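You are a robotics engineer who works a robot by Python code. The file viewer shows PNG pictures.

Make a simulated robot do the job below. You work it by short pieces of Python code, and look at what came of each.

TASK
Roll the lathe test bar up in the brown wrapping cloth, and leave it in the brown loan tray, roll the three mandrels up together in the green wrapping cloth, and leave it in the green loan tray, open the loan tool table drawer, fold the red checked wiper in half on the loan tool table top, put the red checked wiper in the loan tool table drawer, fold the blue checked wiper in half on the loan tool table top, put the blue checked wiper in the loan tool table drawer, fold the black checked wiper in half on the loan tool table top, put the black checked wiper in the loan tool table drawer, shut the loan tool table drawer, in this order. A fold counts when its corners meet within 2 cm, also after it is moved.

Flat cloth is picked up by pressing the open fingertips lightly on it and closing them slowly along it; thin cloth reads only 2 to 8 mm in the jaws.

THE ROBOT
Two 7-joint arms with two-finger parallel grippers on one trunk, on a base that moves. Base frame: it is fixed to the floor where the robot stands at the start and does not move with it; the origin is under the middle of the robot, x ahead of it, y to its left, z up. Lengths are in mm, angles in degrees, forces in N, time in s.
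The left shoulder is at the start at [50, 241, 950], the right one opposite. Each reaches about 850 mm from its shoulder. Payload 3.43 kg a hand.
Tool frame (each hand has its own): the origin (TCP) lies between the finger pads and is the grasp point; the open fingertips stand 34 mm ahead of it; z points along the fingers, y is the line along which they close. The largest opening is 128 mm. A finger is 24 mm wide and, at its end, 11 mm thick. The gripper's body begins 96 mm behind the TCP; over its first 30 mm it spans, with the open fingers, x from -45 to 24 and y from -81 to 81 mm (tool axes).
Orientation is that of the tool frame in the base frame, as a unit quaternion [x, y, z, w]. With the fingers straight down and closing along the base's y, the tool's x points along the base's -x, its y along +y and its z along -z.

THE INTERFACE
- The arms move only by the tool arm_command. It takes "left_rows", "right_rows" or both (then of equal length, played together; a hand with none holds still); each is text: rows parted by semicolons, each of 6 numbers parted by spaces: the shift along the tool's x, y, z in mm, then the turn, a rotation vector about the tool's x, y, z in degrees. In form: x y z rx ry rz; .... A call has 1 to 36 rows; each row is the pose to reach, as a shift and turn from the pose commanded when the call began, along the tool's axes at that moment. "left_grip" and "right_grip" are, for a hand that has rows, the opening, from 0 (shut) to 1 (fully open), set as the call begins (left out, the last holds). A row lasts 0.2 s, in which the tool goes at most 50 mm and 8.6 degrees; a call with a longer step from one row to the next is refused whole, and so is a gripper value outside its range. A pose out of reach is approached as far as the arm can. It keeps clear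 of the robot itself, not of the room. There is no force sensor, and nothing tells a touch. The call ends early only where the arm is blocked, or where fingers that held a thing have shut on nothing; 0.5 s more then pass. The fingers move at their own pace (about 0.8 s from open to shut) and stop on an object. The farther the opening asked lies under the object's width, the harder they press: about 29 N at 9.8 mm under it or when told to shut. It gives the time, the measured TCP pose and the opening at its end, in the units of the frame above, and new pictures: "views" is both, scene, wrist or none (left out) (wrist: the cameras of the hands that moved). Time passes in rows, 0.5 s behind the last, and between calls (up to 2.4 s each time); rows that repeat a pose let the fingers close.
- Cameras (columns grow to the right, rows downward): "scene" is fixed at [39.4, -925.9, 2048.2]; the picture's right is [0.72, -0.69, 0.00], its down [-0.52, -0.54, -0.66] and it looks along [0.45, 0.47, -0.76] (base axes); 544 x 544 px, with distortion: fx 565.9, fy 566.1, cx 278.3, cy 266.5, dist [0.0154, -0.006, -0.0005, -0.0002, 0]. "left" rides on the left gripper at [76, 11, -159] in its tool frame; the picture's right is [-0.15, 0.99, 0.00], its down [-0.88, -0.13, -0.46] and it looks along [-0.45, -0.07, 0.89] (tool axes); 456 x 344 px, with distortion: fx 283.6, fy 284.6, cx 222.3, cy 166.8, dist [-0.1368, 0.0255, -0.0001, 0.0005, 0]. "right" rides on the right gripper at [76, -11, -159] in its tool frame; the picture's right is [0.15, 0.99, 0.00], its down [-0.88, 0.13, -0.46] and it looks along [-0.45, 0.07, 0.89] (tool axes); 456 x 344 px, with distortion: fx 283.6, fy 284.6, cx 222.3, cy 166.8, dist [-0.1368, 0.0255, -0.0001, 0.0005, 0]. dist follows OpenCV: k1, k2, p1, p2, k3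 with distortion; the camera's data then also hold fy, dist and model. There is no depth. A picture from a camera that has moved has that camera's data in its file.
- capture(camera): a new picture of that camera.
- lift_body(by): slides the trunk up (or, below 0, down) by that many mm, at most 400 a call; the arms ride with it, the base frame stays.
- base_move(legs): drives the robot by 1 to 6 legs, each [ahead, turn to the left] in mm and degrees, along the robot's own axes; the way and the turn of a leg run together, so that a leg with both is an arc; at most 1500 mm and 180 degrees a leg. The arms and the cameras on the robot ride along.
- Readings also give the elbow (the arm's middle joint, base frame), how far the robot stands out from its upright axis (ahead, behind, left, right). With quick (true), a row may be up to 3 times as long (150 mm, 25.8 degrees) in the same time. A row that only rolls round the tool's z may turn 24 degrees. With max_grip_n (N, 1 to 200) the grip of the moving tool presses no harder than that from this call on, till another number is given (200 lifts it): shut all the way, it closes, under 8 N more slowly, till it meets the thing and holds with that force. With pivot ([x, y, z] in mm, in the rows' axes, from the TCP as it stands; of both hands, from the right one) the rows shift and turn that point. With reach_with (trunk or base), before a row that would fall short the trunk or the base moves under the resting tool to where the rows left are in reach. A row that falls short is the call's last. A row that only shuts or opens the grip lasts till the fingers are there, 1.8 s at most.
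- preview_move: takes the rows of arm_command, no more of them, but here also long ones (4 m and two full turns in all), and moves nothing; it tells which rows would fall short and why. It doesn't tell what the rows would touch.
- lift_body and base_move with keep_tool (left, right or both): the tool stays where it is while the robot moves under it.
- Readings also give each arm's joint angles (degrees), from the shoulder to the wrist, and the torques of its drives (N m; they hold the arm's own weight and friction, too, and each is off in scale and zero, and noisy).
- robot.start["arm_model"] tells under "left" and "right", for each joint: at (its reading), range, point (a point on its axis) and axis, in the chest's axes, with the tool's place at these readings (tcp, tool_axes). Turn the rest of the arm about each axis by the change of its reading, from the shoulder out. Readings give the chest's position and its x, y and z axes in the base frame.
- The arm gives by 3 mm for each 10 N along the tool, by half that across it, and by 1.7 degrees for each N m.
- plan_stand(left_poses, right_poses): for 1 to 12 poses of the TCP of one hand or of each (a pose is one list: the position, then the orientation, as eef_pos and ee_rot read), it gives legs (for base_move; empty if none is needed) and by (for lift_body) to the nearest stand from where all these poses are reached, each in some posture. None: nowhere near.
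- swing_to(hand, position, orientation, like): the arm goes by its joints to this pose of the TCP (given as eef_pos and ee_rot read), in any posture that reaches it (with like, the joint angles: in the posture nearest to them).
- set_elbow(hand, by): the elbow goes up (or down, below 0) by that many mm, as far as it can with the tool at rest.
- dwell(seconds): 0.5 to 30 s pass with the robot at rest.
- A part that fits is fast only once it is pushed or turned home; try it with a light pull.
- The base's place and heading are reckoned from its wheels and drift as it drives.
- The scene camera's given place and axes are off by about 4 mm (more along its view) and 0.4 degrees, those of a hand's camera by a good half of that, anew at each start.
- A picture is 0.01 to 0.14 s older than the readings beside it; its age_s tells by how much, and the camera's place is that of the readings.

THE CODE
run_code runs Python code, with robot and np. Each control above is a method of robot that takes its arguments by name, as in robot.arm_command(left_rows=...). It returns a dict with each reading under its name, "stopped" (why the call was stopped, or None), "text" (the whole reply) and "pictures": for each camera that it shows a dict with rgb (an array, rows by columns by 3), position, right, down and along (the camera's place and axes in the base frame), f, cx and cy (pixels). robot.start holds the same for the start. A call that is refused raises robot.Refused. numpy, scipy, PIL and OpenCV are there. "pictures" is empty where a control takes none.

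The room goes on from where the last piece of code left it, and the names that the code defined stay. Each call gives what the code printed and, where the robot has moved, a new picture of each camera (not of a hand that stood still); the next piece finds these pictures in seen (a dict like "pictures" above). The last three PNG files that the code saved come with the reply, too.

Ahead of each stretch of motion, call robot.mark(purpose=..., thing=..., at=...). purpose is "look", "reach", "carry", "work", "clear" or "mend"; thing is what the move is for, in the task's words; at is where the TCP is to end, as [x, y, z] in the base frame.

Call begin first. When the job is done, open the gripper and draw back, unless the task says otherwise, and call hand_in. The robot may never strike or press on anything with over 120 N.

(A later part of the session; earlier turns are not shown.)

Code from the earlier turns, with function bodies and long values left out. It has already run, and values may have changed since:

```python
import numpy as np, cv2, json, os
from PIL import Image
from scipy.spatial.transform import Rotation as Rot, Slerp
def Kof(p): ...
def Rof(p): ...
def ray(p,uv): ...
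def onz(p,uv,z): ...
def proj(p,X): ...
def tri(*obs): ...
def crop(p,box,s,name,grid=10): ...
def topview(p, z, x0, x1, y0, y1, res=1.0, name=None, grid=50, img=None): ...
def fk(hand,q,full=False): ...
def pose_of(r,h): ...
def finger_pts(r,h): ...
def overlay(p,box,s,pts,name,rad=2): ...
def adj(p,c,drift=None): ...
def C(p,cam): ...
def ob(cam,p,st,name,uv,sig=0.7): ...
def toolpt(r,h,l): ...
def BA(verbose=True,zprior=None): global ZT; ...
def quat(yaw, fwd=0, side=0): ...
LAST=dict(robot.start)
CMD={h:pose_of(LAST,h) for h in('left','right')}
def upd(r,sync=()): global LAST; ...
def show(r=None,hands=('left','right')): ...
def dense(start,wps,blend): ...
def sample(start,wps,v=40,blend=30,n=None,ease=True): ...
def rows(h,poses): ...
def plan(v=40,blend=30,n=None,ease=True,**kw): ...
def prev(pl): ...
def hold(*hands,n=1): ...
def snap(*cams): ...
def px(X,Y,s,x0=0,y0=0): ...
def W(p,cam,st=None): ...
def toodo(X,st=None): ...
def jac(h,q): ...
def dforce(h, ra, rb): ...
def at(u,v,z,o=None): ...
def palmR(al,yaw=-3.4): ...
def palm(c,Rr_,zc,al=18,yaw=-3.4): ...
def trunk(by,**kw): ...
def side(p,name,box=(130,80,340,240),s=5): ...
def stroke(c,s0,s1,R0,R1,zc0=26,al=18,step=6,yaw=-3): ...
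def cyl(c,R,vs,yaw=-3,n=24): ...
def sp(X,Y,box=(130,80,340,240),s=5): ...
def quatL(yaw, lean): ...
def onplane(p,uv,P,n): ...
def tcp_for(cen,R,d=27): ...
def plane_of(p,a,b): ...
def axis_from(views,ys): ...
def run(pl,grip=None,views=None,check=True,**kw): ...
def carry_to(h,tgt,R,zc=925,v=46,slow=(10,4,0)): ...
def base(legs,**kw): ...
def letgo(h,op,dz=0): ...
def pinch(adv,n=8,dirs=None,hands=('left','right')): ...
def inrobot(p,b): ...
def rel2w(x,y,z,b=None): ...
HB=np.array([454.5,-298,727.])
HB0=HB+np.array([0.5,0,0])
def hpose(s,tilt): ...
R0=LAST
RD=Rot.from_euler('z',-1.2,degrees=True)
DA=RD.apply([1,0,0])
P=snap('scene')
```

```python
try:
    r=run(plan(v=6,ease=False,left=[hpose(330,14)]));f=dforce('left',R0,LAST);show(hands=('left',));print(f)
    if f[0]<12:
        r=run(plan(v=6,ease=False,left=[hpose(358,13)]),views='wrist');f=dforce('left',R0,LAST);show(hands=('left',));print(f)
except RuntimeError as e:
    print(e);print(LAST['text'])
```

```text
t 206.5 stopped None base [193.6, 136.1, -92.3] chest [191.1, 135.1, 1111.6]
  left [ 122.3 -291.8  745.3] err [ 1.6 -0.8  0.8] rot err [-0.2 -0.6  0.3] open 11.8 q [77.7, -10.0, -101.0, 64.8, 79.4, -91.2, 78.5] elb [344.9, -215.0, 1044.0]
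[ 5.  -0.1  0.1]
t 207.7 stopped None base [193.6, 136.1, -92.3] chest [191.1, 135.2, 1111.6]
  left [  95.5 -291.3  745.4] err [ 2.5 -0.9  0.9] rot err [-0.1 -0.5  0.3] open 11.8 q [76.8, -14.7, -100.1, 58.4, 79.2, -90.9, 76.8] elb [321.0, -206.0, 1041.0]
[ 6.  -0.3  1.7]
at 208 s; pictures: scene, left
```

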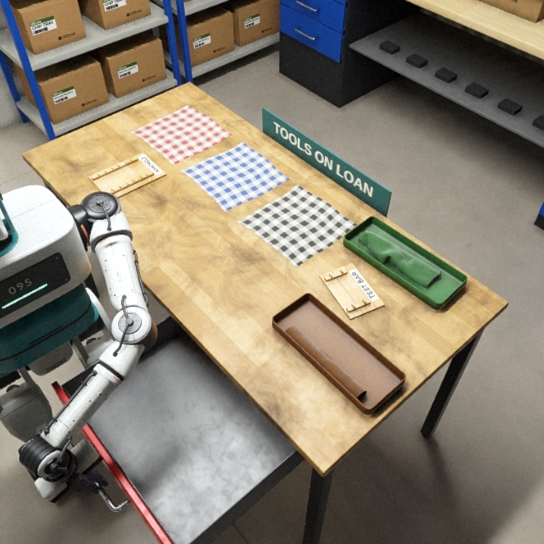

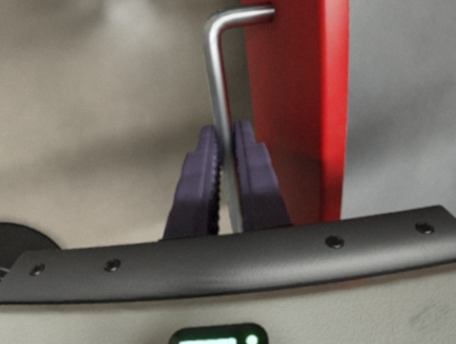

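```python
hd=LAST['robot x, y, heading'][2]
p0,Rq=CMD['left']
tl=rel2w(470,270,975);tr=rel2w(470,30,975);print(tl,tr)
up=p0-Rq.apply([0,0,110])+np.array([2,0,0])
L=sample((p0,Rq),[(up,Rq),(up+np.array([60,-10,90]),quat(hd-25)),(tl,quat(hd-90))],42,40,None,True)
n=len(L);Rr=[CMD['right']]*5+sample(CMD['right'],[(tr,quat(hd+90))],42,30,n-5,True)
for a,b in zip(L,Rr): print(a[0],b[0],np.linalg.norm(a[0][:2]-b[0][:2]).round())
PL={'left':L,'right':Rr};prev(PL)
```

```text
[ 444.5 -344.4  975. ] [ 204.7 -334.7  975. ]
[  88.9 -290.3  764.1] [-104.  -284.2  964.9] 193.0
[  80.6 -290.1  803.3] [-104.  -284.2  964.9] 185.0
[  75.5 -290.4  842.9] [-104.  -284.2  964.9] 180.0
[  85.8 -292.5  875. ] [-104.  -284.2  964.9] 190.0
[ 100.  -294.9  896.3] [-104.  -284.2  964.9] 204.0
[ 114.3 -297.2  917.7] [ -90.  -286.5  965.4] 205.0
[ 132.4 -300.1  935.9] [ -61.9 -291.1  966.3] 195.0
[ 160.7 -304.2  944.9] [ -33.8 -295.7  967.2] 195.0
[ 194.1 -308.9  948.5] [  -5.8 -300.3  968.1] 200.0
[ 227.5 -313.6  952. ] [  22.3 -304.9  969. ] 205.0
[ 260.9 -318.4  955.5] [  50.4 -309.5  970. ] 211.0
[ 294.2 -323.1  959.1] [  78.4 -314.1  970.9] 216.0
[ 327.6 -327.8  962.6] [ 106.5 -318.6  971.8] 221.0
[ 361.  -332.5  966.2] [ 134.6 -323.2  972.7] 227.0
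[ 394.4 -337.3  969.7] [ 162.6 -327.8  973.6] 232.0
[ 427.8 -342.   973.2] [ 190.7 -332.4  974.5] 237.0
[ 444.5 -344.4  975. ] [ 204.7 -334.7  975. ] 240.0
17 rows: every row is in reach
at 208 s; pictures: scene
```

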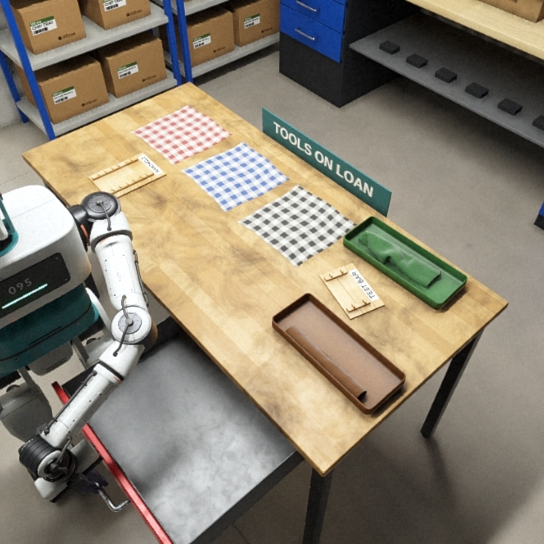

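```python
robot.mark(purpose='clear',thing='loan tool table drawer',at=tl.tolist())
run(hold('left'),grip={'left':24},max_grip_n=200)
p0,Rq=CMD['left']
L=sample((p0,Rq),[(p0+np.array([-3,0,35]),Rq),(p0+np.array([5,0,115]),quat(hd-3,fwd=3)),(p0+np.array([80,-10,205]),quat(hd-28)),(tl,quat(hd-90))],42,30,None,True)
n=len(L);Rr=[CMD['right']]*5+sample(CMD['right'],[(tr,quat(hd+90))],42,30,n-5,True)
r=run({'left':L,'right':Rr},views='both',grip={'left':24,'right':24},max_grip_n=200);show()
PD=r['pictures']
crop(PD['scene'],(40,300,340,544),3,'a.png',grid=20);crop(PD['left'],(0,0,456,344),2,'b.png',grid=50);crop(PD['right'],(0,0,456,344),2,'c.png',grid=50)
```

```text
t 212.4 stopped None base [193.6, 136.1, -92.3] chest [190.7, 135.1, 1110.9]
  left [ 444.6 -344.1  974.9] err [ 0.1  0.3 -0.1] rot err [-0.2 -0.1 -0.2] open 23.8 q [93.7, 51.3, -76.9, 97.8, 94.4, -105.4, -43.0] elb [651.0, -141.0, 1129.0]
  right [ 204.6 -335.1  974.6] err [-0.1 -0.4 -0.4] rot err [ 0.2  0.2 -0.3] open 23.8 q [97.1, 3.4, -81.1, 74.0, 94.4, -101.2, -18.1] elb [-63.0, -213.0, 1152.0]
at 212 s; pictures: scene, right, left, a.png, b.png, c.png
```

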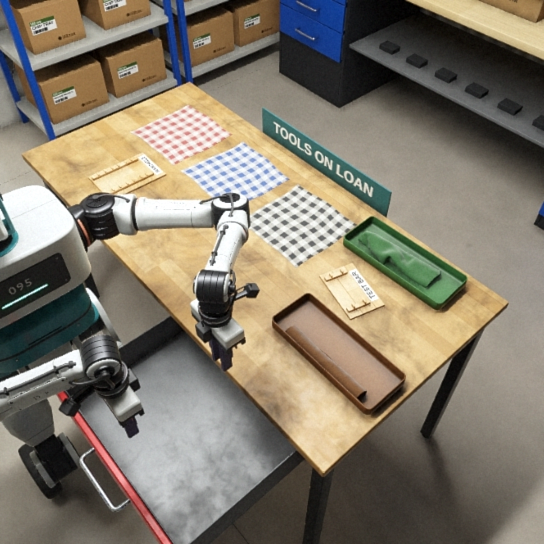

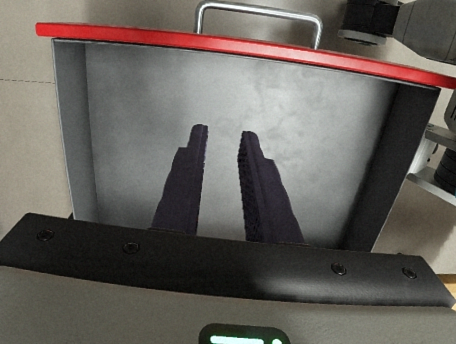

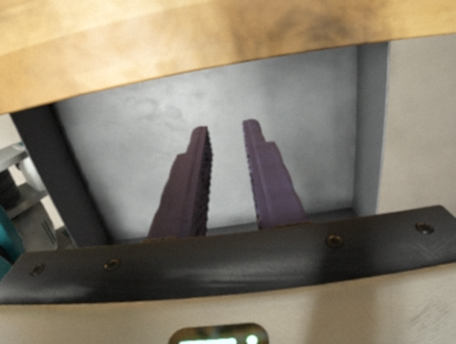

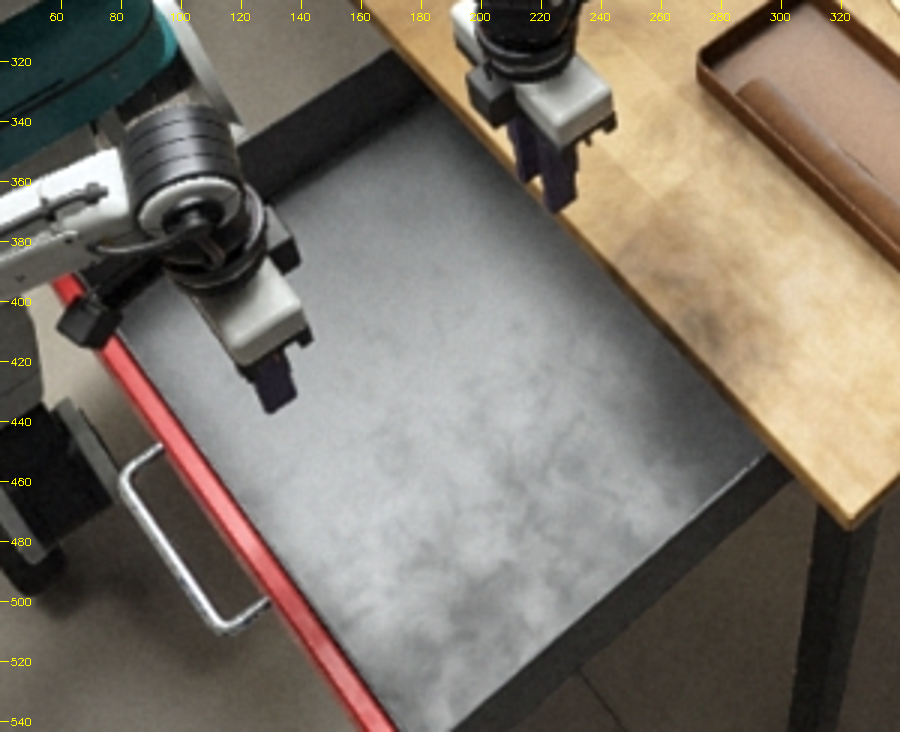

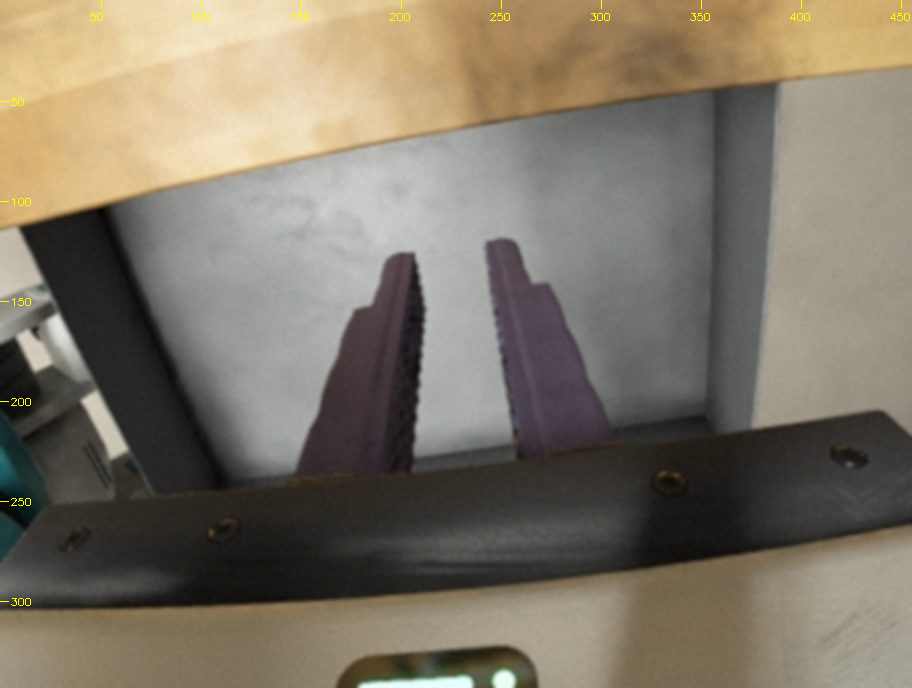

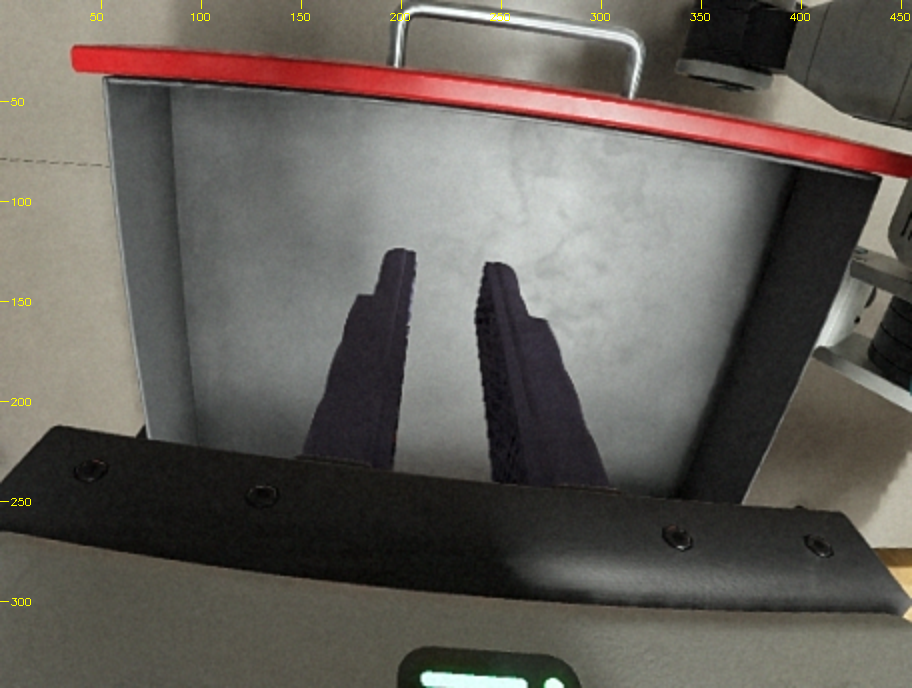

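```python
pl_=C(PD['left'],'left');pr_=C(PD['right'],'right');ps_=C(PD['scene'],'scene')
print(pl_['position'],pr_['position'])
for z in (660,670,680,690,700):
    print('floor',z,'L',[onz(pl_,uv,z)[:2].round() for uv in ((353,206),(357,46),(54,105),(108,238))],'R',[onz(pr_,uv,z)[:2].round() for uv in ((86,44),(97,218),(395,86),(340,245))])
for z in (760,770,780,790):
    print('top',z,'L',[onz(pl_,uv,z)[:2].round() for uv in ((388,42),(376,212),(11,115),(76,244))],'R',[onz(pr_,uv,z)[:2].round() for uv in ((53,39),(74,218),(439,89),(372,250))])
    print('   scene',[onz(ps_,uv,z)[:2].round() for uv in ((169,316),(120,347),(292,453),(192,541))])
print('table edge',[onz(pl_,uv,817)[:2].round() for uv in ((10,112),(200,69),(420,37))])
print('panel',[onz(pr_,uv,790)[:2].round() for uv in ((37,23),(37,35),(230,36),(228,49),(440,72),(438,86))])
```

```text
[ 517.6 -357.5 1131.4] [ 127.  -344.3 1133.4]
floor 660 L [array([ 143., -557.]), array([ 455., -561.]), array([459., -37.]), array([155., -24.])] R [array([ 168., -558.]), array([ 513., -570.]), array([179., -34.]), array([536., -30.])]
floor 670 L [array([ 151., -553.]), array([ 456., -557.]), array([460., -44.]), array([163., -31.])] R [array([ 167., -553.]), array([ 505., -565.]), array([178., -41.]), array([527., -37.])]
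floor 680 L [array([ 159., -548.]), array([ 457., -553.]), array([461., -51.]), array([171., -38.])] R [array([ 166., -549.]), array([ 497., -560.]), array([177., -47.]), array([519., -44.])]
floor 690 L [array([ 167., -544.]), array([ 459., -549.]), array([462., -58.]), array([178., -45.])] R [array([ 165., -544.]), array([ 488., -555.]), array([176., -54.]), array([510., -50.])]
floor 700 L [array([ 175., -540.]), array([ 460., -544.]), array([464., -64.]), array([186., -53.])] R [array([ 164., -540.]), array([ 480., -551.]), array([175., -61.]), array([502., -57.])]
top 760 L [array([ 467., -560.]), array([ 201., -555.]), array([473., -30.]), array([227., -28.])] R [array([ 155., -557.]), array([ 437., -563.]), array([162., -30.]), array([459., -29.])]
   scene [array([486., -41.]), array([329., -33.]), array([ 454., -560.]), array([ 165., -549.])]
top 770 L [array([ 469., -554.]), array([ 210., -550.]), array([474., -39.]), array([235., -37.])] R [array([ 154., -552.]), array([ 428., -558.]), array([161., -38.]), array([450., -38.])]
   scene [array([482., -47.]), array([327., -39.]), array([ 451., -563.]), array([ 164., -551.])]
top 780 L [array([ 470., -549.]), array([ 218., -544.]), array([476., -48.]), array([243., -45.])] R [array([ 153., -546.]), array([ 420., -552.]), array([160., -47.]), array([441., -46.])]
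   scene [array([479., -54.]), array([325., -46.]), array([ 447., -566.]), array([ 163., -554.])]
top 790 L [array([ 472., -543.]), array([ 227., -539.]), array([477., -57.]), array([251., -54.])] R [array([ 152., -540.]), array([ 412., -546.]), array([159., -55.]), array([432., -55.])]
   scene [array([475., -61.]), array([322., -53.]), array([ 444., -569.]), array([ 162., -557.])]
table edge [array([484., -81.]), array([ 481., -323.]), array([ 476., -566.])]
panel [array([ 135., -559.]), array([ 148., -560.]), array([ 135., -333.]), array([ 149., -333.]), array([138., -62.]), array([156., -58.])]
at 212 s; pictures: none, as the robot has not moved
```

```python
def arc(b,s,t):
    x,y,h=b;a=np.radians(h);tt=np.radians(t)
    if abs(tt)<1e-6: return np.array([x+s*np.cos(a),y+s*np.sin(a),h])
    return np.array([x+s/tt*(np.sin(a+tt)-np.sin(a)),y-s/tt*(np.cos(a+tt)-np.cos(a)),h+t])
def two_legs(goal,t1,b=None):
    b=np.array(b if b is not None else LAST['robot x, y, heading'],float);t2=goal[2]-b[2]-t1
    e1=arc(b,1,t1)[:2]-b[:2];e2=arc([0,0,b[2]+t1],1,t2)[:2]
    s=np.linalg.solve(np.c_[e1,e2],np.array(goal[:2])-b[:2])
    return [[float(round(s[0],1)),float(t1)],[float(round(s[1],1)),float(round(t2,1))]]
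DRW=dict(floor=673,top=772,y0=-39,y1=-553,xin=155,xedge=481)
legs=two_legs([325,405,-1],20);print(legs,arc(LAST['robot x, y, heading'],*legs[0]))
robot.mark(purpose='reach',thing='red checked wiper',at=[882,672,853])
r=base(legs);print(r['text'][-200:])
PW=snap('left','right');crop(PW['left'],(0,0,456,344),2,'b.png',grid=50);crop(PW['right'],(0,0,456,344),2,'c.png',grid=50)
```

```text
[[-413.5, 20.0], [248.2, 71.3]] [138.5 543.8 -72.3]
t 218.1 stopped None base [321.3, 403.0, -0.9] chest [322.5, 401.5, 1113.9]
  left [795.7 665.4 974.8] err [0. 0. 0.] rot err [0. 0. 0.] open 23.8 q [93.4, 51.2, -77.0, 97.8, 94.3, -105.2, -42.4] elb [589.0, 868.0, 1131.0]
  right [792.4 425.7 974.6] err [0. 0. 0.] rot err [0. 0. 0.] open 23.8 q [97.0, 3.7, -81.6, 74.5, 94.5, -100.5, -18.4] elb [677.0, 154.0, 1155.0]
heading: [321.3, 403.0, -0.9]
stands out: [540.0, 280.0, 540.0, 300.0]
chest position: [322.5, 401.5, 1113.9]
chest axes: [[0.9999, -0.0154, 0.0002], [0.0154, 0.9999, 0.0001], [-0.0002, -0.0001, 1.0]]
at 218 s; pictures: scene, right, left, b.png, c.png
```

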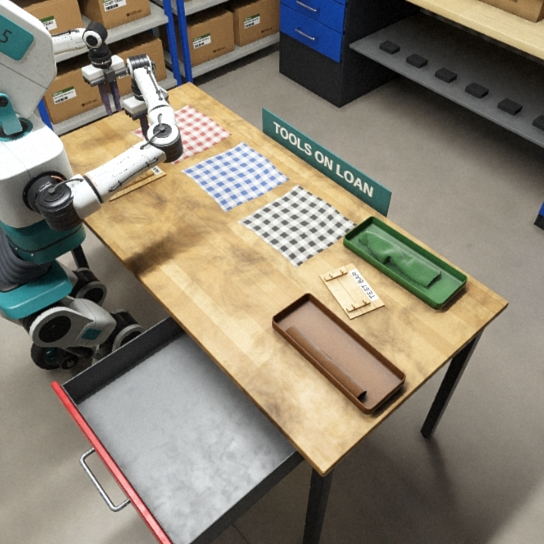

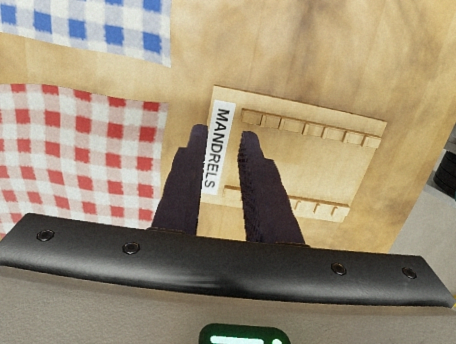

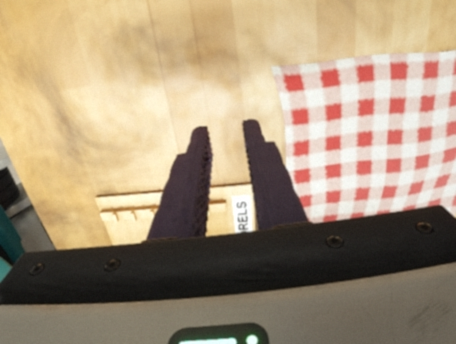

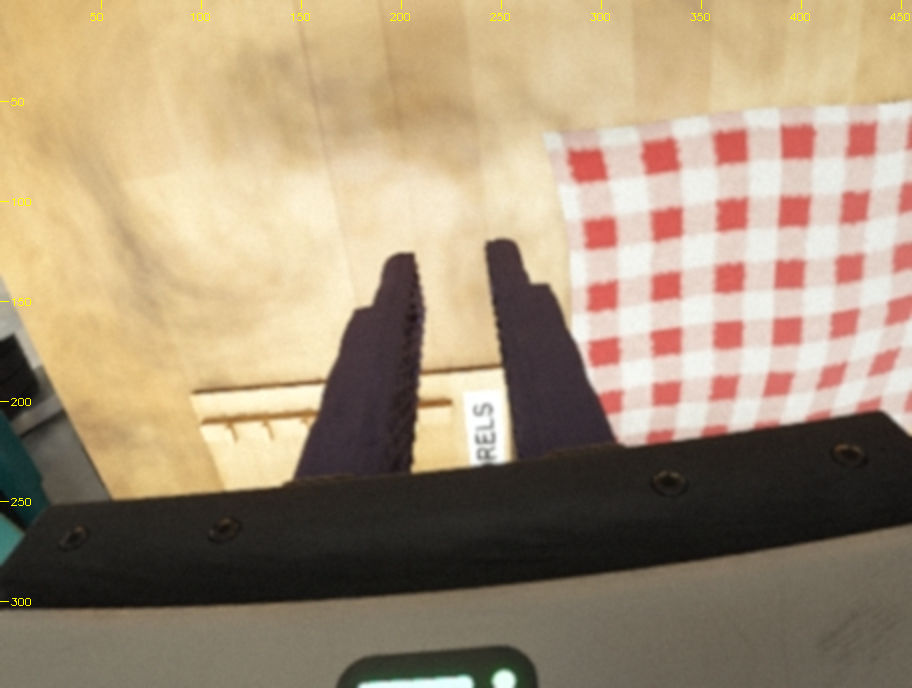

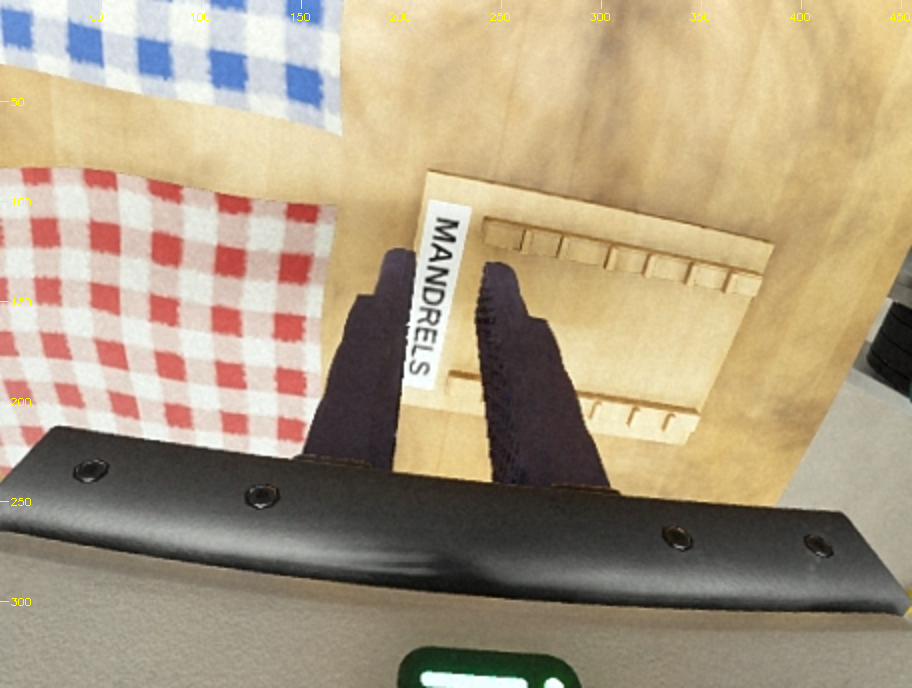

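```python
ZT=817.2
def views2(P,x0,x1,y0,y1,res=0.6,z=ZT,name='a.png',grid=20,cams=('left','right')):
    ims=[]
    for c in cams:
        topview(C(P[c],c),z,x0,x1,y0,y1,res,'tmp.png',grid);ims.append(np.array(Image.open('tmp.png')))
    import os;os.remove('tmp.png')
    Image.fromarray(np.hstack(ims)).save(name)
views2(PW,760,1160,360,740,res=0.7,grid=50)
L_=C(PW['left'],'left');R_=C(PW['right'],'right')
print('red NL',onz(L_,(271.5,65),ZT),'red NR',onz(R_,(167.5,102),ZT),'blue NL',onz(R_,(170.5,66.5),ZT))
print('edge L',[onz(L_,uv,ZT).round() for uv in ((281,100),(285,125),(288,165),(455,50))],'edge R',[onz(R_,uv,ZT).round() for uv in ((162,130),(160,165),(155,205),(50,85))])
print('rack',[onz(R_,uv,823).round() for uv in ((214,85),(386,121),(343,221))],'table edge',[onz(R_,uv,ZT).round() for uv in ((450,135),(390,248))],[onz(L_,uv,ZT).round() for uv in ((3,140),(55,247))])
```

```text
red NL [849.6 692.9 817.2] red NR [854.5 434.4 817.2] blue NL [853.7 394.9 817.2]
edge L [array([857., 653., 817.]), array([859., 623., 817.]), array([859., 571., 817.]), array([1061.,  686.,  817.])] edge R [array([859., 469., 817.]), array([860., 515., 817.]), array([865., 577., 817.]), array([993., 429., 817.])]
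rack [array([805., 408., 823.]), array([598., 418., 823.]), array([603., 566., 823.])] table edge [array([495., 422., 817.]), array([501., 614., 817.])] [array([502., 664., 817.]), array([495., 483., 817.])]
at 218 s; pictures: a.png
```

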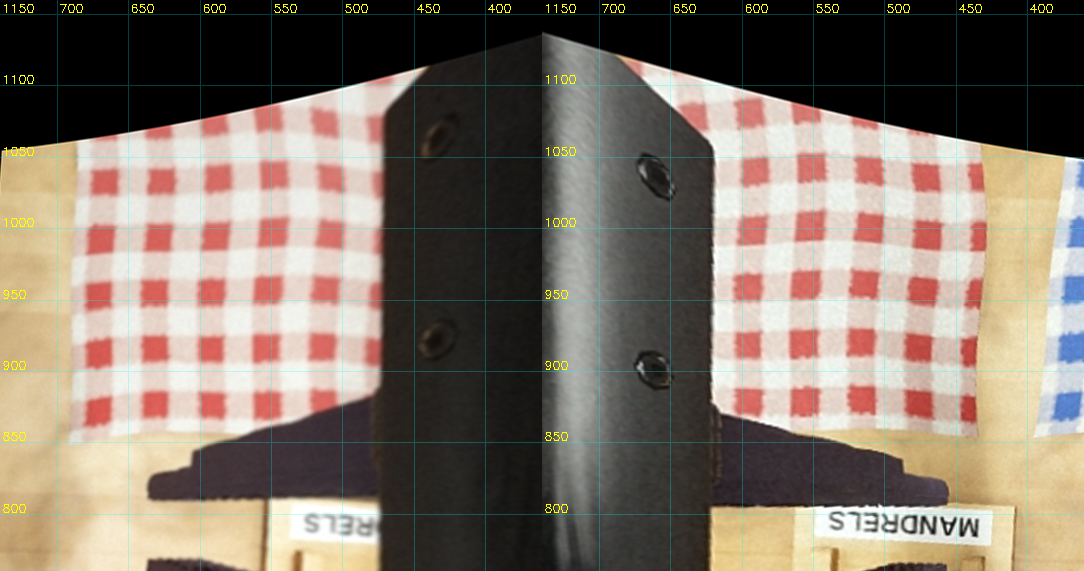

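```python
YW=0.0
RL=quat(YW-90);RR=quat(YW+90)
pL=np.array([869,678.5,860]);pR=np.array([872,448.5,861])
robot.mark(purpose='reach',thing='red checked wiper',at=pL.tolist())
pl=plan(v=40,blend=25,left=[(pL+np.array([-8,0,35]),RL),(pL,RL)],right=[(pR+np.array([-8,0,35]),RR),(pR,RR)])
r=run(pl,views='wrist');show()
def near(P,dx=70,res=0.25,name='a.png',z=ZT,grid=10):
    ims=[]
    for c in ('left','right'):
        q=pose_of(LAST,c)[0]
        topview(C(P[c],c),z,q[0]-dx,q[0]+dx,q[1]-dx,q[1]+dx,res,'tmp.png',grid);ims.append(np.array(Image.open('tmp.png')))
    import os;os.remove('tmp.png')
    Image.fromarray(np.hstack(ims)).save(name)
near(r['pictures'])
```

```text
t 219.6 stopped None base [321.4, 403.0, -0.9] chest [322.8, 401.7, 1113.9]
  left [869.1 679.2 859.6] err [ 0.1  0.7 -0.4] rot err [-0.3  0.2  0.1] open 23.8 q [82.1, 43.9, -80.9, 79.3, 84.1, -92.5, -54.2] elb [615.0, 839.0, 1085.0]
  right [872.2 449.2 860.8] err [ 0.2  0.7 -0.2] rot err [-0.2  0.   0.2] open 23.8 q [86.8, -9.4, -87.1, 43.8, 85.1, -90.3, -38.1] elb [672.0, 225.0, 1098.0]
at 220 s; pictures: scene, right, left, a.png
```

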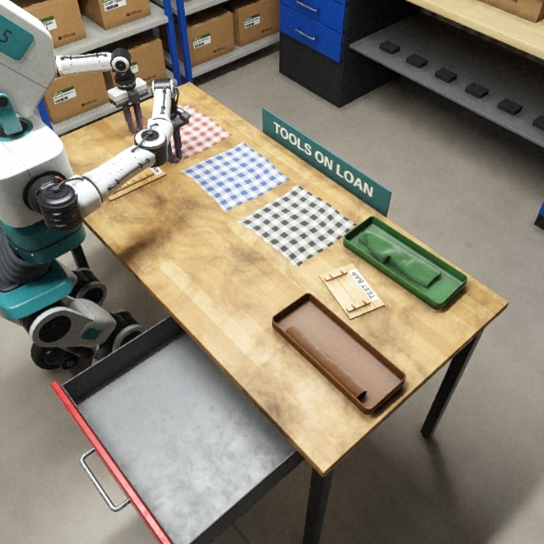

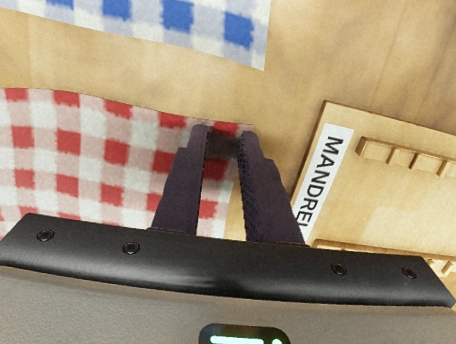

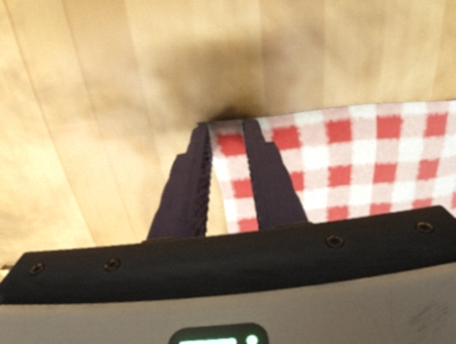

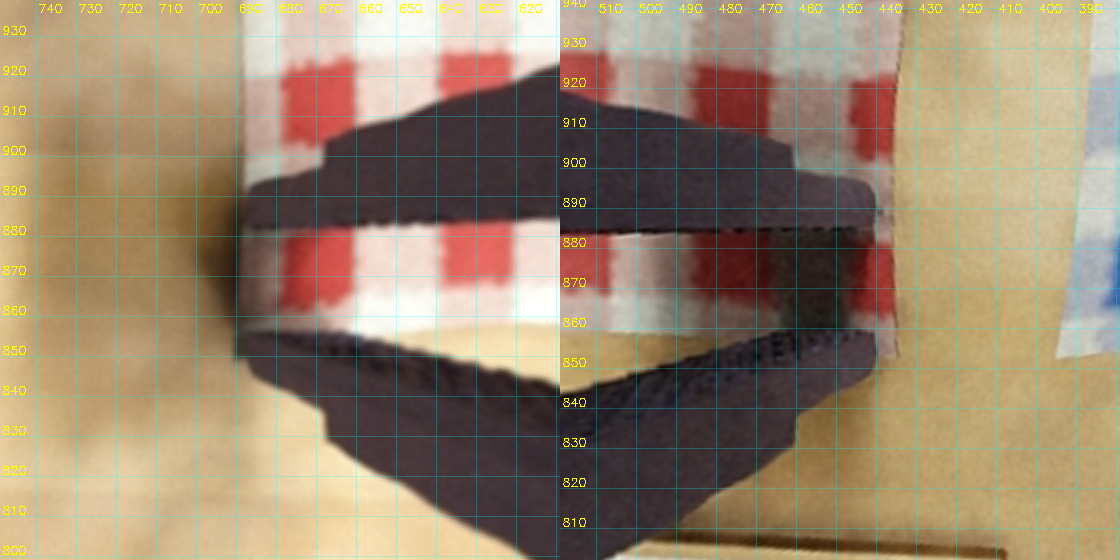

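```python
R0=LAST
run(plan(n=2,left=[(np.array([869,678,852.3]),RL)],right=[(np.array([872,448.5,853.5]),RR)]),check=False);show()
print(dforce('left',R0,LAST),dforce('right',R0,LAST))
```

```text
t 220.2 stopped None base [321.4, 403.0, -0.9] chest [321.9, 401.4, 1114.1]
  left [869.3 678.7 854.5] err [0.3 0.7 2.2] rot err [-0.2 -0.   0.2] open 23.8 q [81.5, 43.8, -81.0, 79.2, 83.6, -91.8, -54.2] elb [615.0, 839.0, 1082.0]
  right [872.1 449.  856.3] err [0.1 0.5 2.8] rot err [-0.1 -0.2  0.2] open 23.8 q [86.2, -9.3, -87.2, 43.9, 84.7, -89.7, -38.0] elb [672.0, 225.0, 1095.0]
[-2.2  0.9  4.5] [-0.3 -1.   5.5]
at 220 s; pictures: scene, right, left
```

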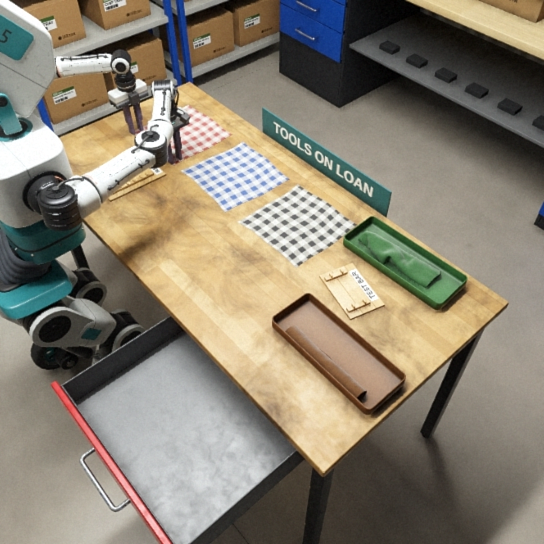

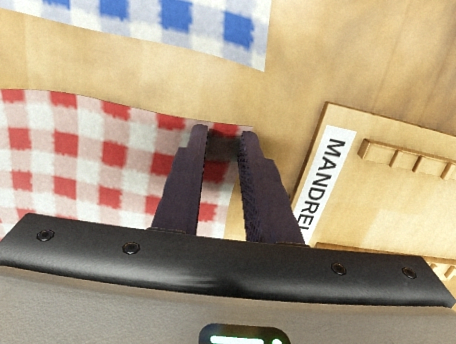

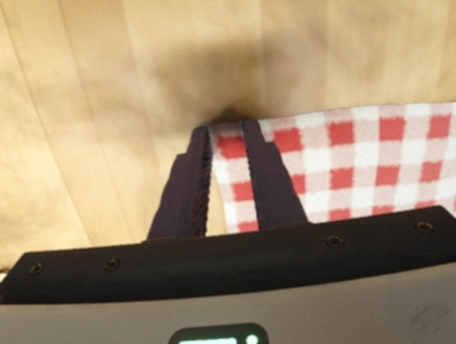

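```python
X=np.array([1.,0,0]);Y=np.array([0,1.,0])
r=pinch(9.5,dirs={'left':X,'right':X});show()
crop(r['pictures']['left'],(140,60,340,240),4,'b.png',grid=0);crop(r['pictures']['right'],(120,60,320,240),4,'c.png',grid=0)
Image.fromarray(np.hstack([np.array(Image.open('b.png')),np.array(Image.open('c.png'))])).save('a.png')
import os;os.remove('b.png');os.remove('c.png')
```

```text
openings [0.0, 0.0] [0.0, 0.0]
t 222.3 stopped None base [321.4, 403.0, -0.9] chest [321.9, 401.4, 1115.4]
  left [877.5 677.6 854.6] err [-1.  -0.4  2.3] rot err [0.2 0.  0.2] open 0.0 q [82.1, 42.1, -81.8, 76.5, 83.6, -91.6, -55.1] elb [621.0, 832.0, 1085.0]
  right [881.  448.6 856.3] err [-0.5  0.1  2.8] rot err [ 0.2 -0.1  0.2] open 0.0 q [86.1, -10.9, -86.8, 39.2, 84.7, -89.3, -40.9] elb [670.0, 234.0, 1096.0]
at 222 s; pictures: scene, right, left, a.png
```

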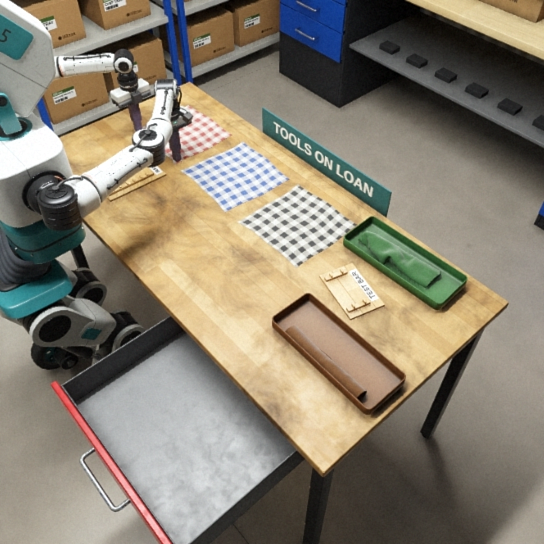

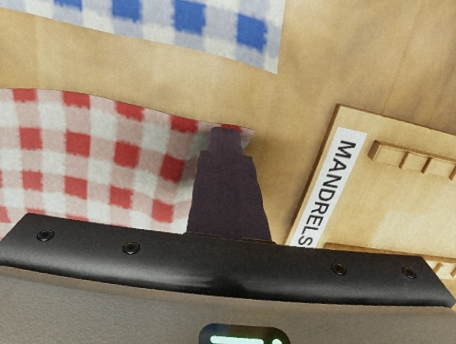

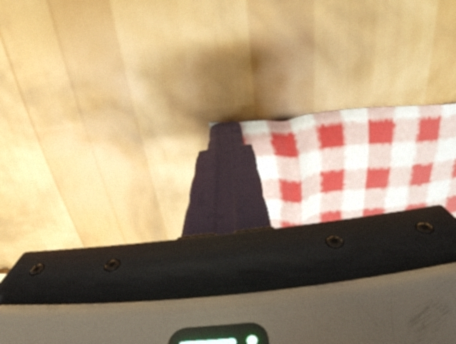

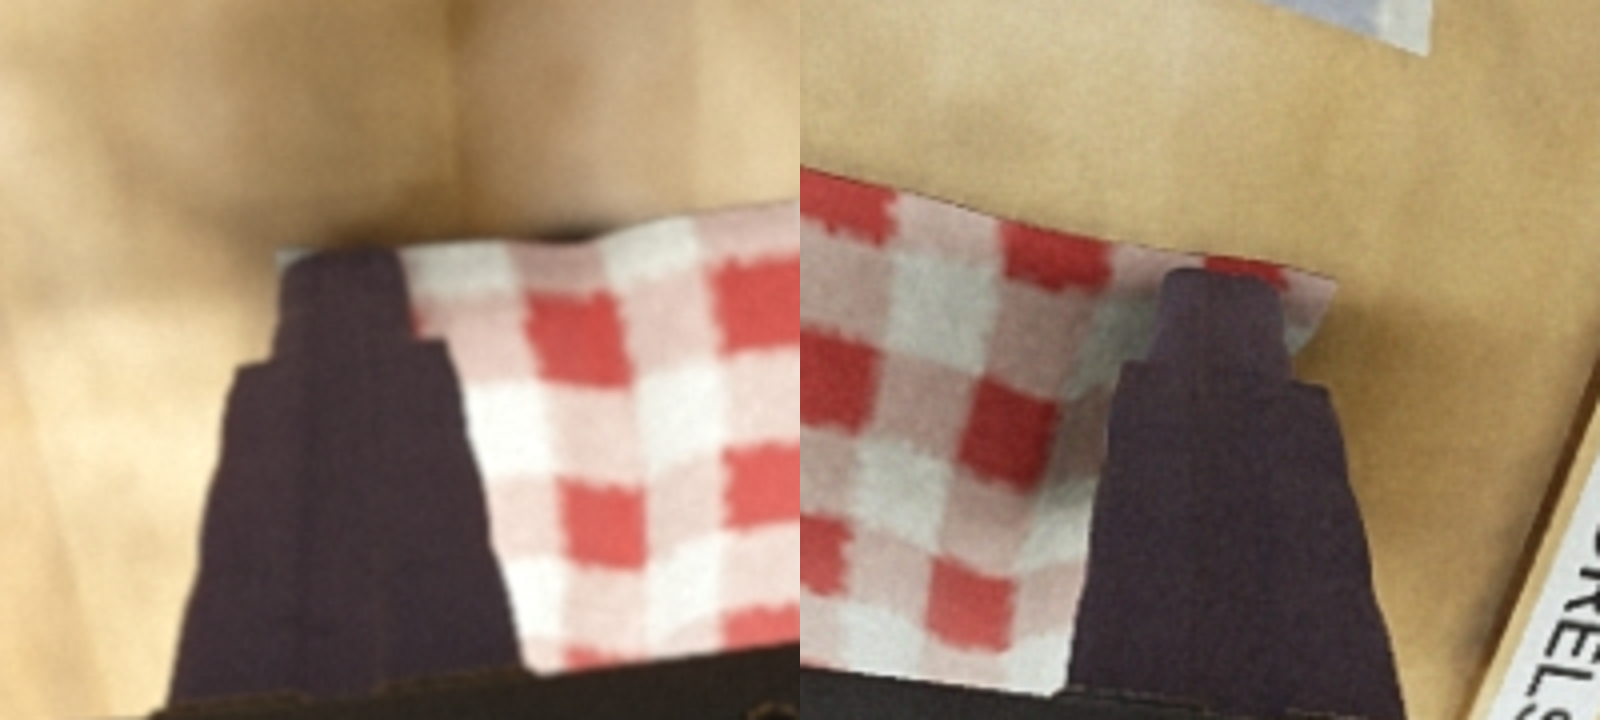

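```python
PA=r['pictures'];near(PA,dx=100,res=0.28)
crop(PA['left'],(200,80,456,240),5,'b.png',grid=0);crop(PA['right'],(0,70,260,240),5,'c.png',grid=0)
```

```text
at 222 s; pictures: a.png, b.png, c.png
```

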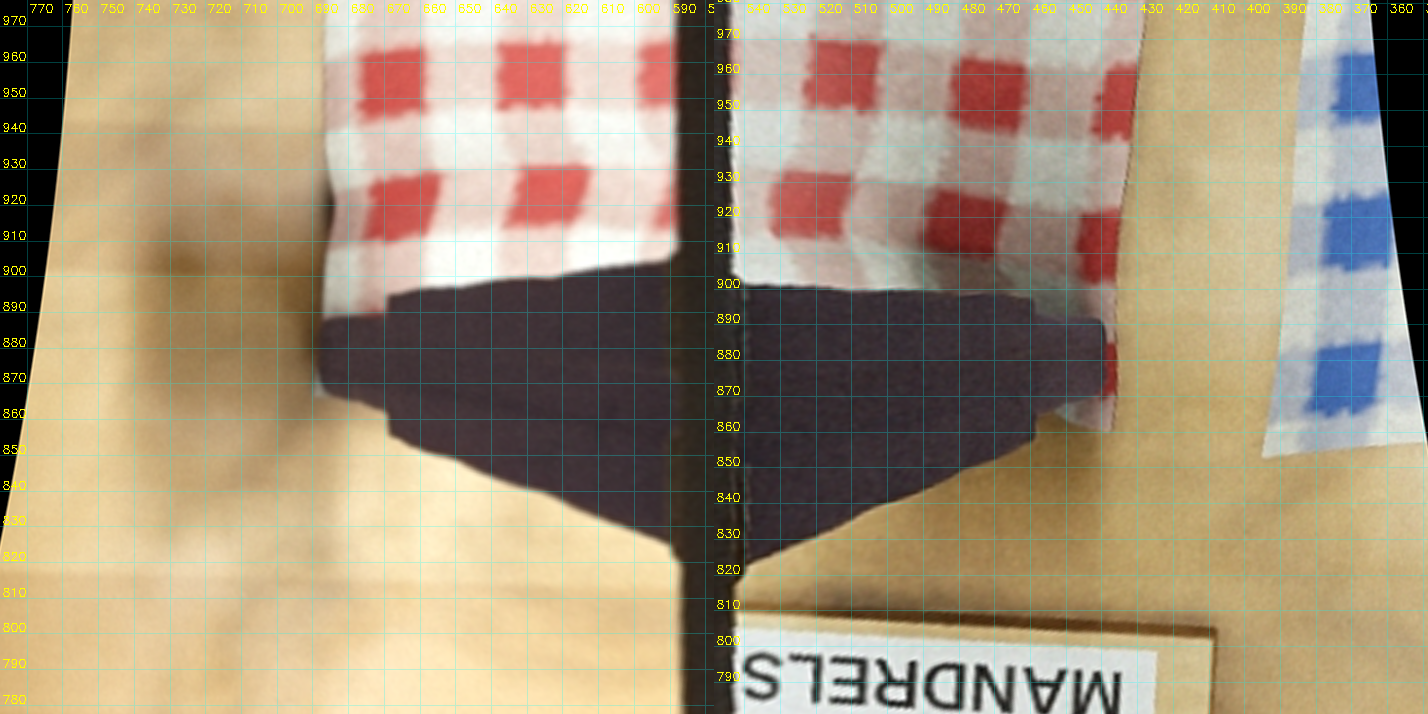

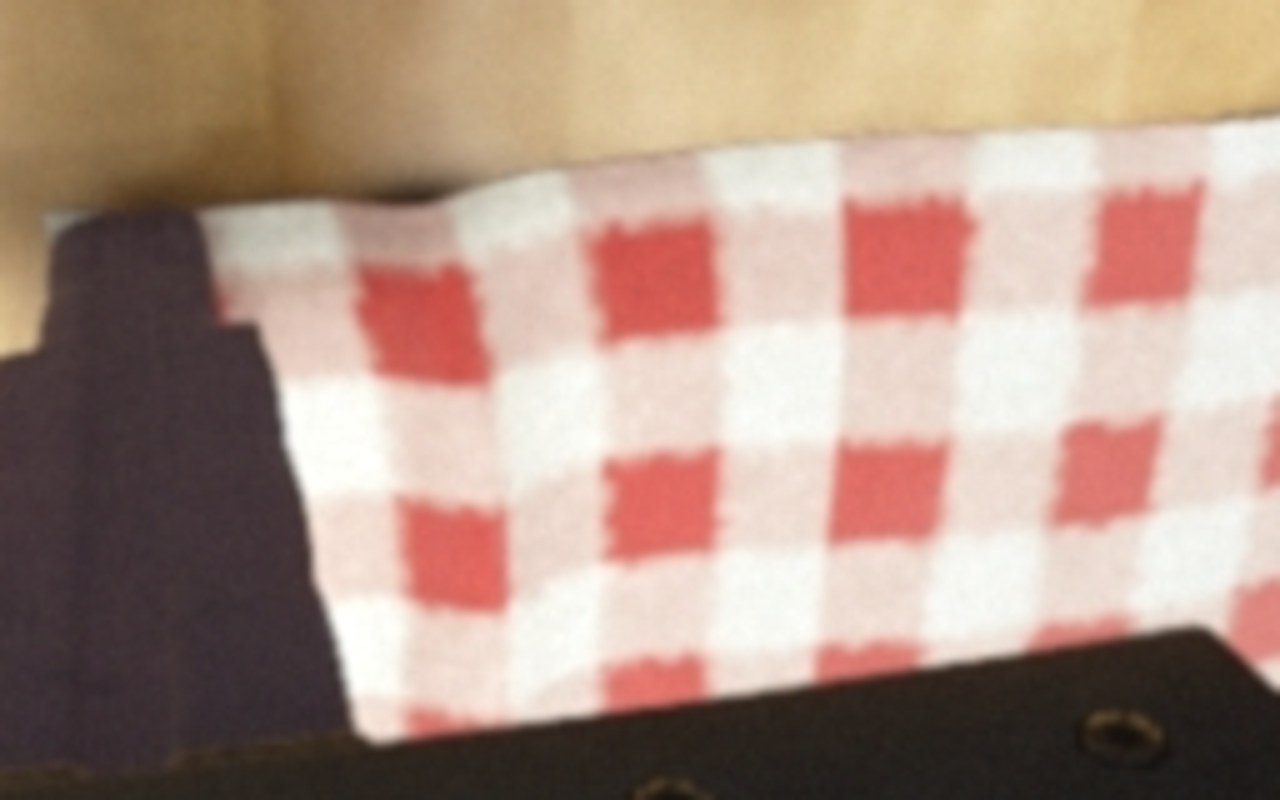

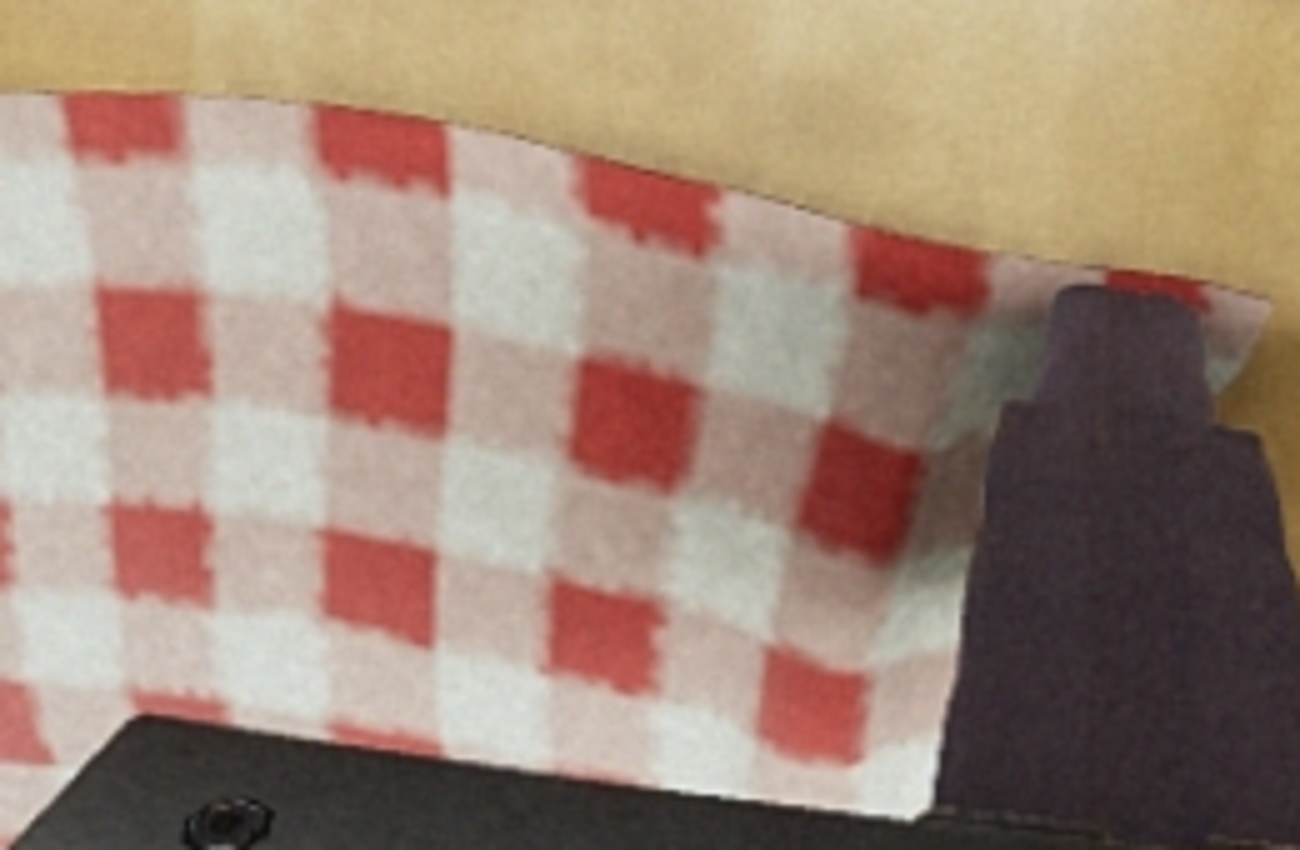

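```python
robot.mark(purpose='mend',thing='red checked wiper',at=[877,678,853])
pl=plan(n=2,left=[(np.array([878,678,866]),RL)],right=[(np.array([880,448.5,867]),RR)])
run(pl,check=False)
r=run(hold('left','right'),grip={'left':44,'right':44},max_grip_n=200,views='wrist');show()
PA=r['pictures'];near(PA,dx=100,res=0.28)
```

```text
t 223.9 stopped None base [321.5, 403.0, -0.9] chest [322.9, 401.6, 1115.4]
  left [878.3 677.8 866.4] err [ 0.3 -0.2  0.4] rot err [0.1 0.1 0.2] open 43.7 q [83.1, 42.2, -81.2, 76.6, 84.0, -93.0, -55.0] elb [621.0, 832.0, 1089.0]
  right [879.9 448.4 867.3] err [-0.1 -0.1  0.3] rot err [ 0.2 -0.1  0.2] open 44.5 q [87.1, -10.4, -86.1, 40.5, 84.9, -90.5, -40.2] elb [671.0, 231.0, 1101.0]
at 224 s; pictures: scene, right, left, a.png
```

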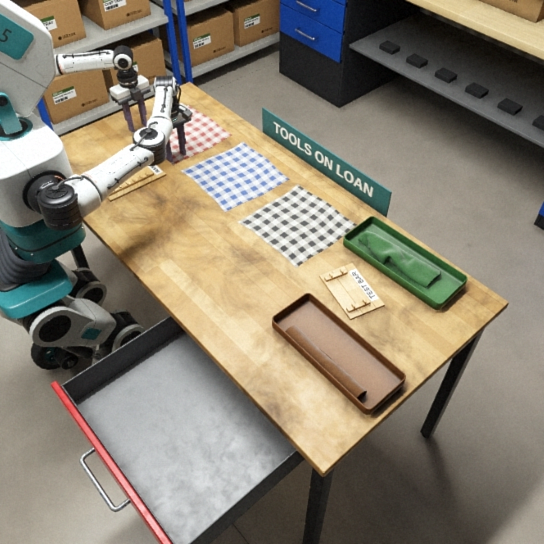

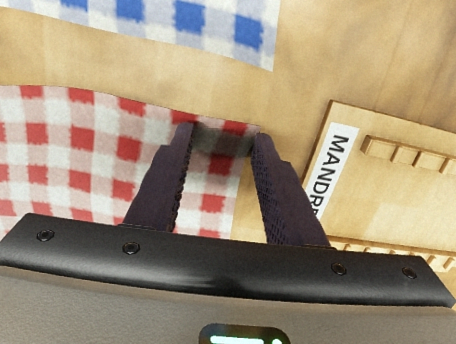

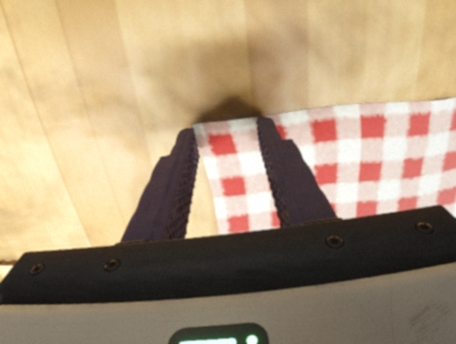

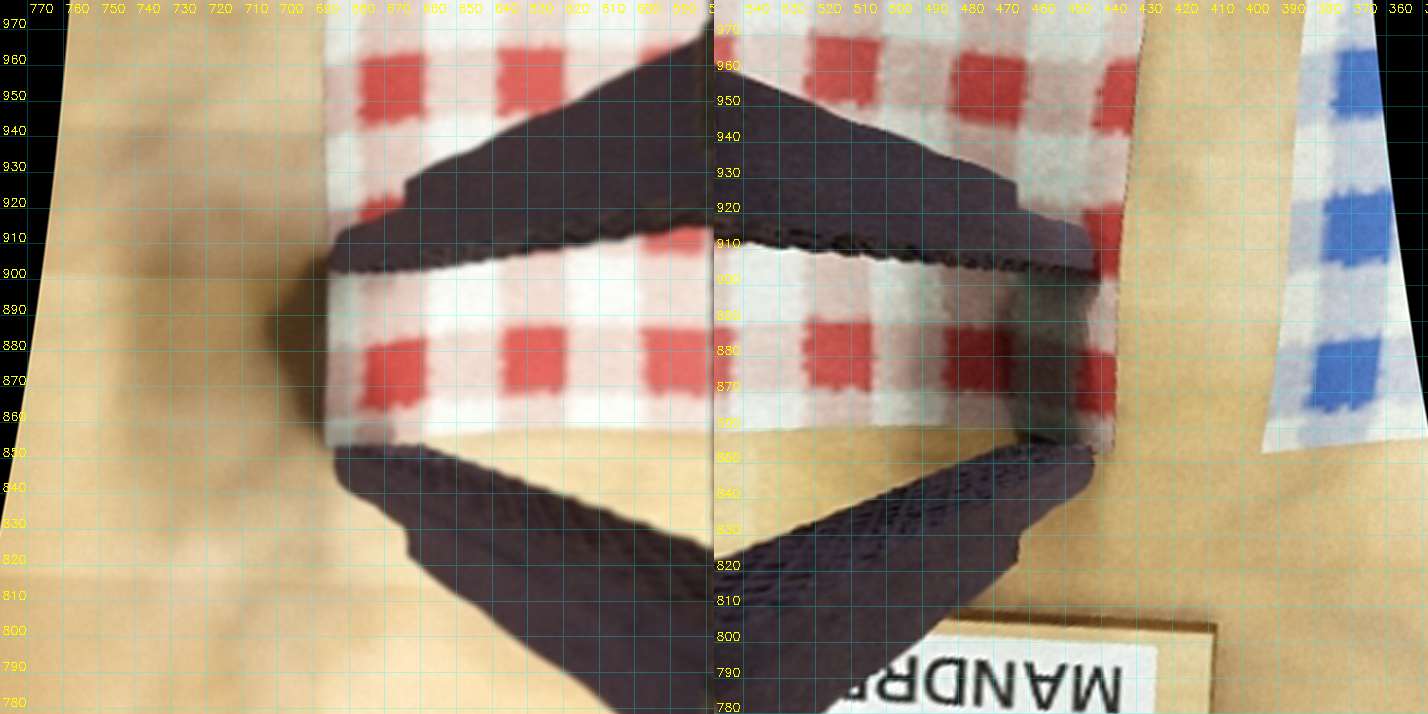

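```python
R0=LAST
run(plan(n=2,left=[(np.array([880,678,852.3]),RL)],right=[(np.array([882,447.5,853.5]),RR)]),check=False)
print(dforce('left',R0,LAST),dforce('right',R0,LAST))
r=pinch(8,dirs={'left':X,'right':X});show()
def both(P,bl=(120,60,340,240),br=(110,60,330,240),s=3,name='a.png'):
    a=np.array(Image.fromarray(P['left']['rgb']).crop(bl).resize(((bl[2]-bl[0])*s,(bl[3]-bl[1])*s),Image.BICUBIC))
    b=np.array(Image.fromarray(P['right']['rgb']).crop(br).resize(((br[2]-br[0])*s,(br[3]-br[1])*s),Image.BICUBIC))
    Image.fromarray(np.hstack([a,b])).save(name)
both(r['pictures'])
```

```text
[-2.   0.7  4.8] [-1.3 -0.5  7.6]
openings [2.9, 7.5] [2.5, 2.6]
t 228.9 stopped None base [321.5, 403.0, -0.9] chest [322.2, 401.4, 1115.4]
  left [888.3 677.3 854.5] err [ 0.3 -0.7  2.2] rot err [-0.2  0.1 -0.2] open 2.5 q [82.0, 40.4, -81.1, 72.8, 83.4, -91.6, -57.4] elb [626.0, 824.0, 1084.0]
  right [890.3 449.1 856.5] err [0.3 1.6 3. ] rot err [ 0.2 -0.  -0.2] open 2.6 q [86.1, -13.8, -85.9, 32.6, 83.9, -89.4, -44.4] elb [666.0, 248.0, 1097.0]
at 229 s; pictures: scene, right, left, a.png
```

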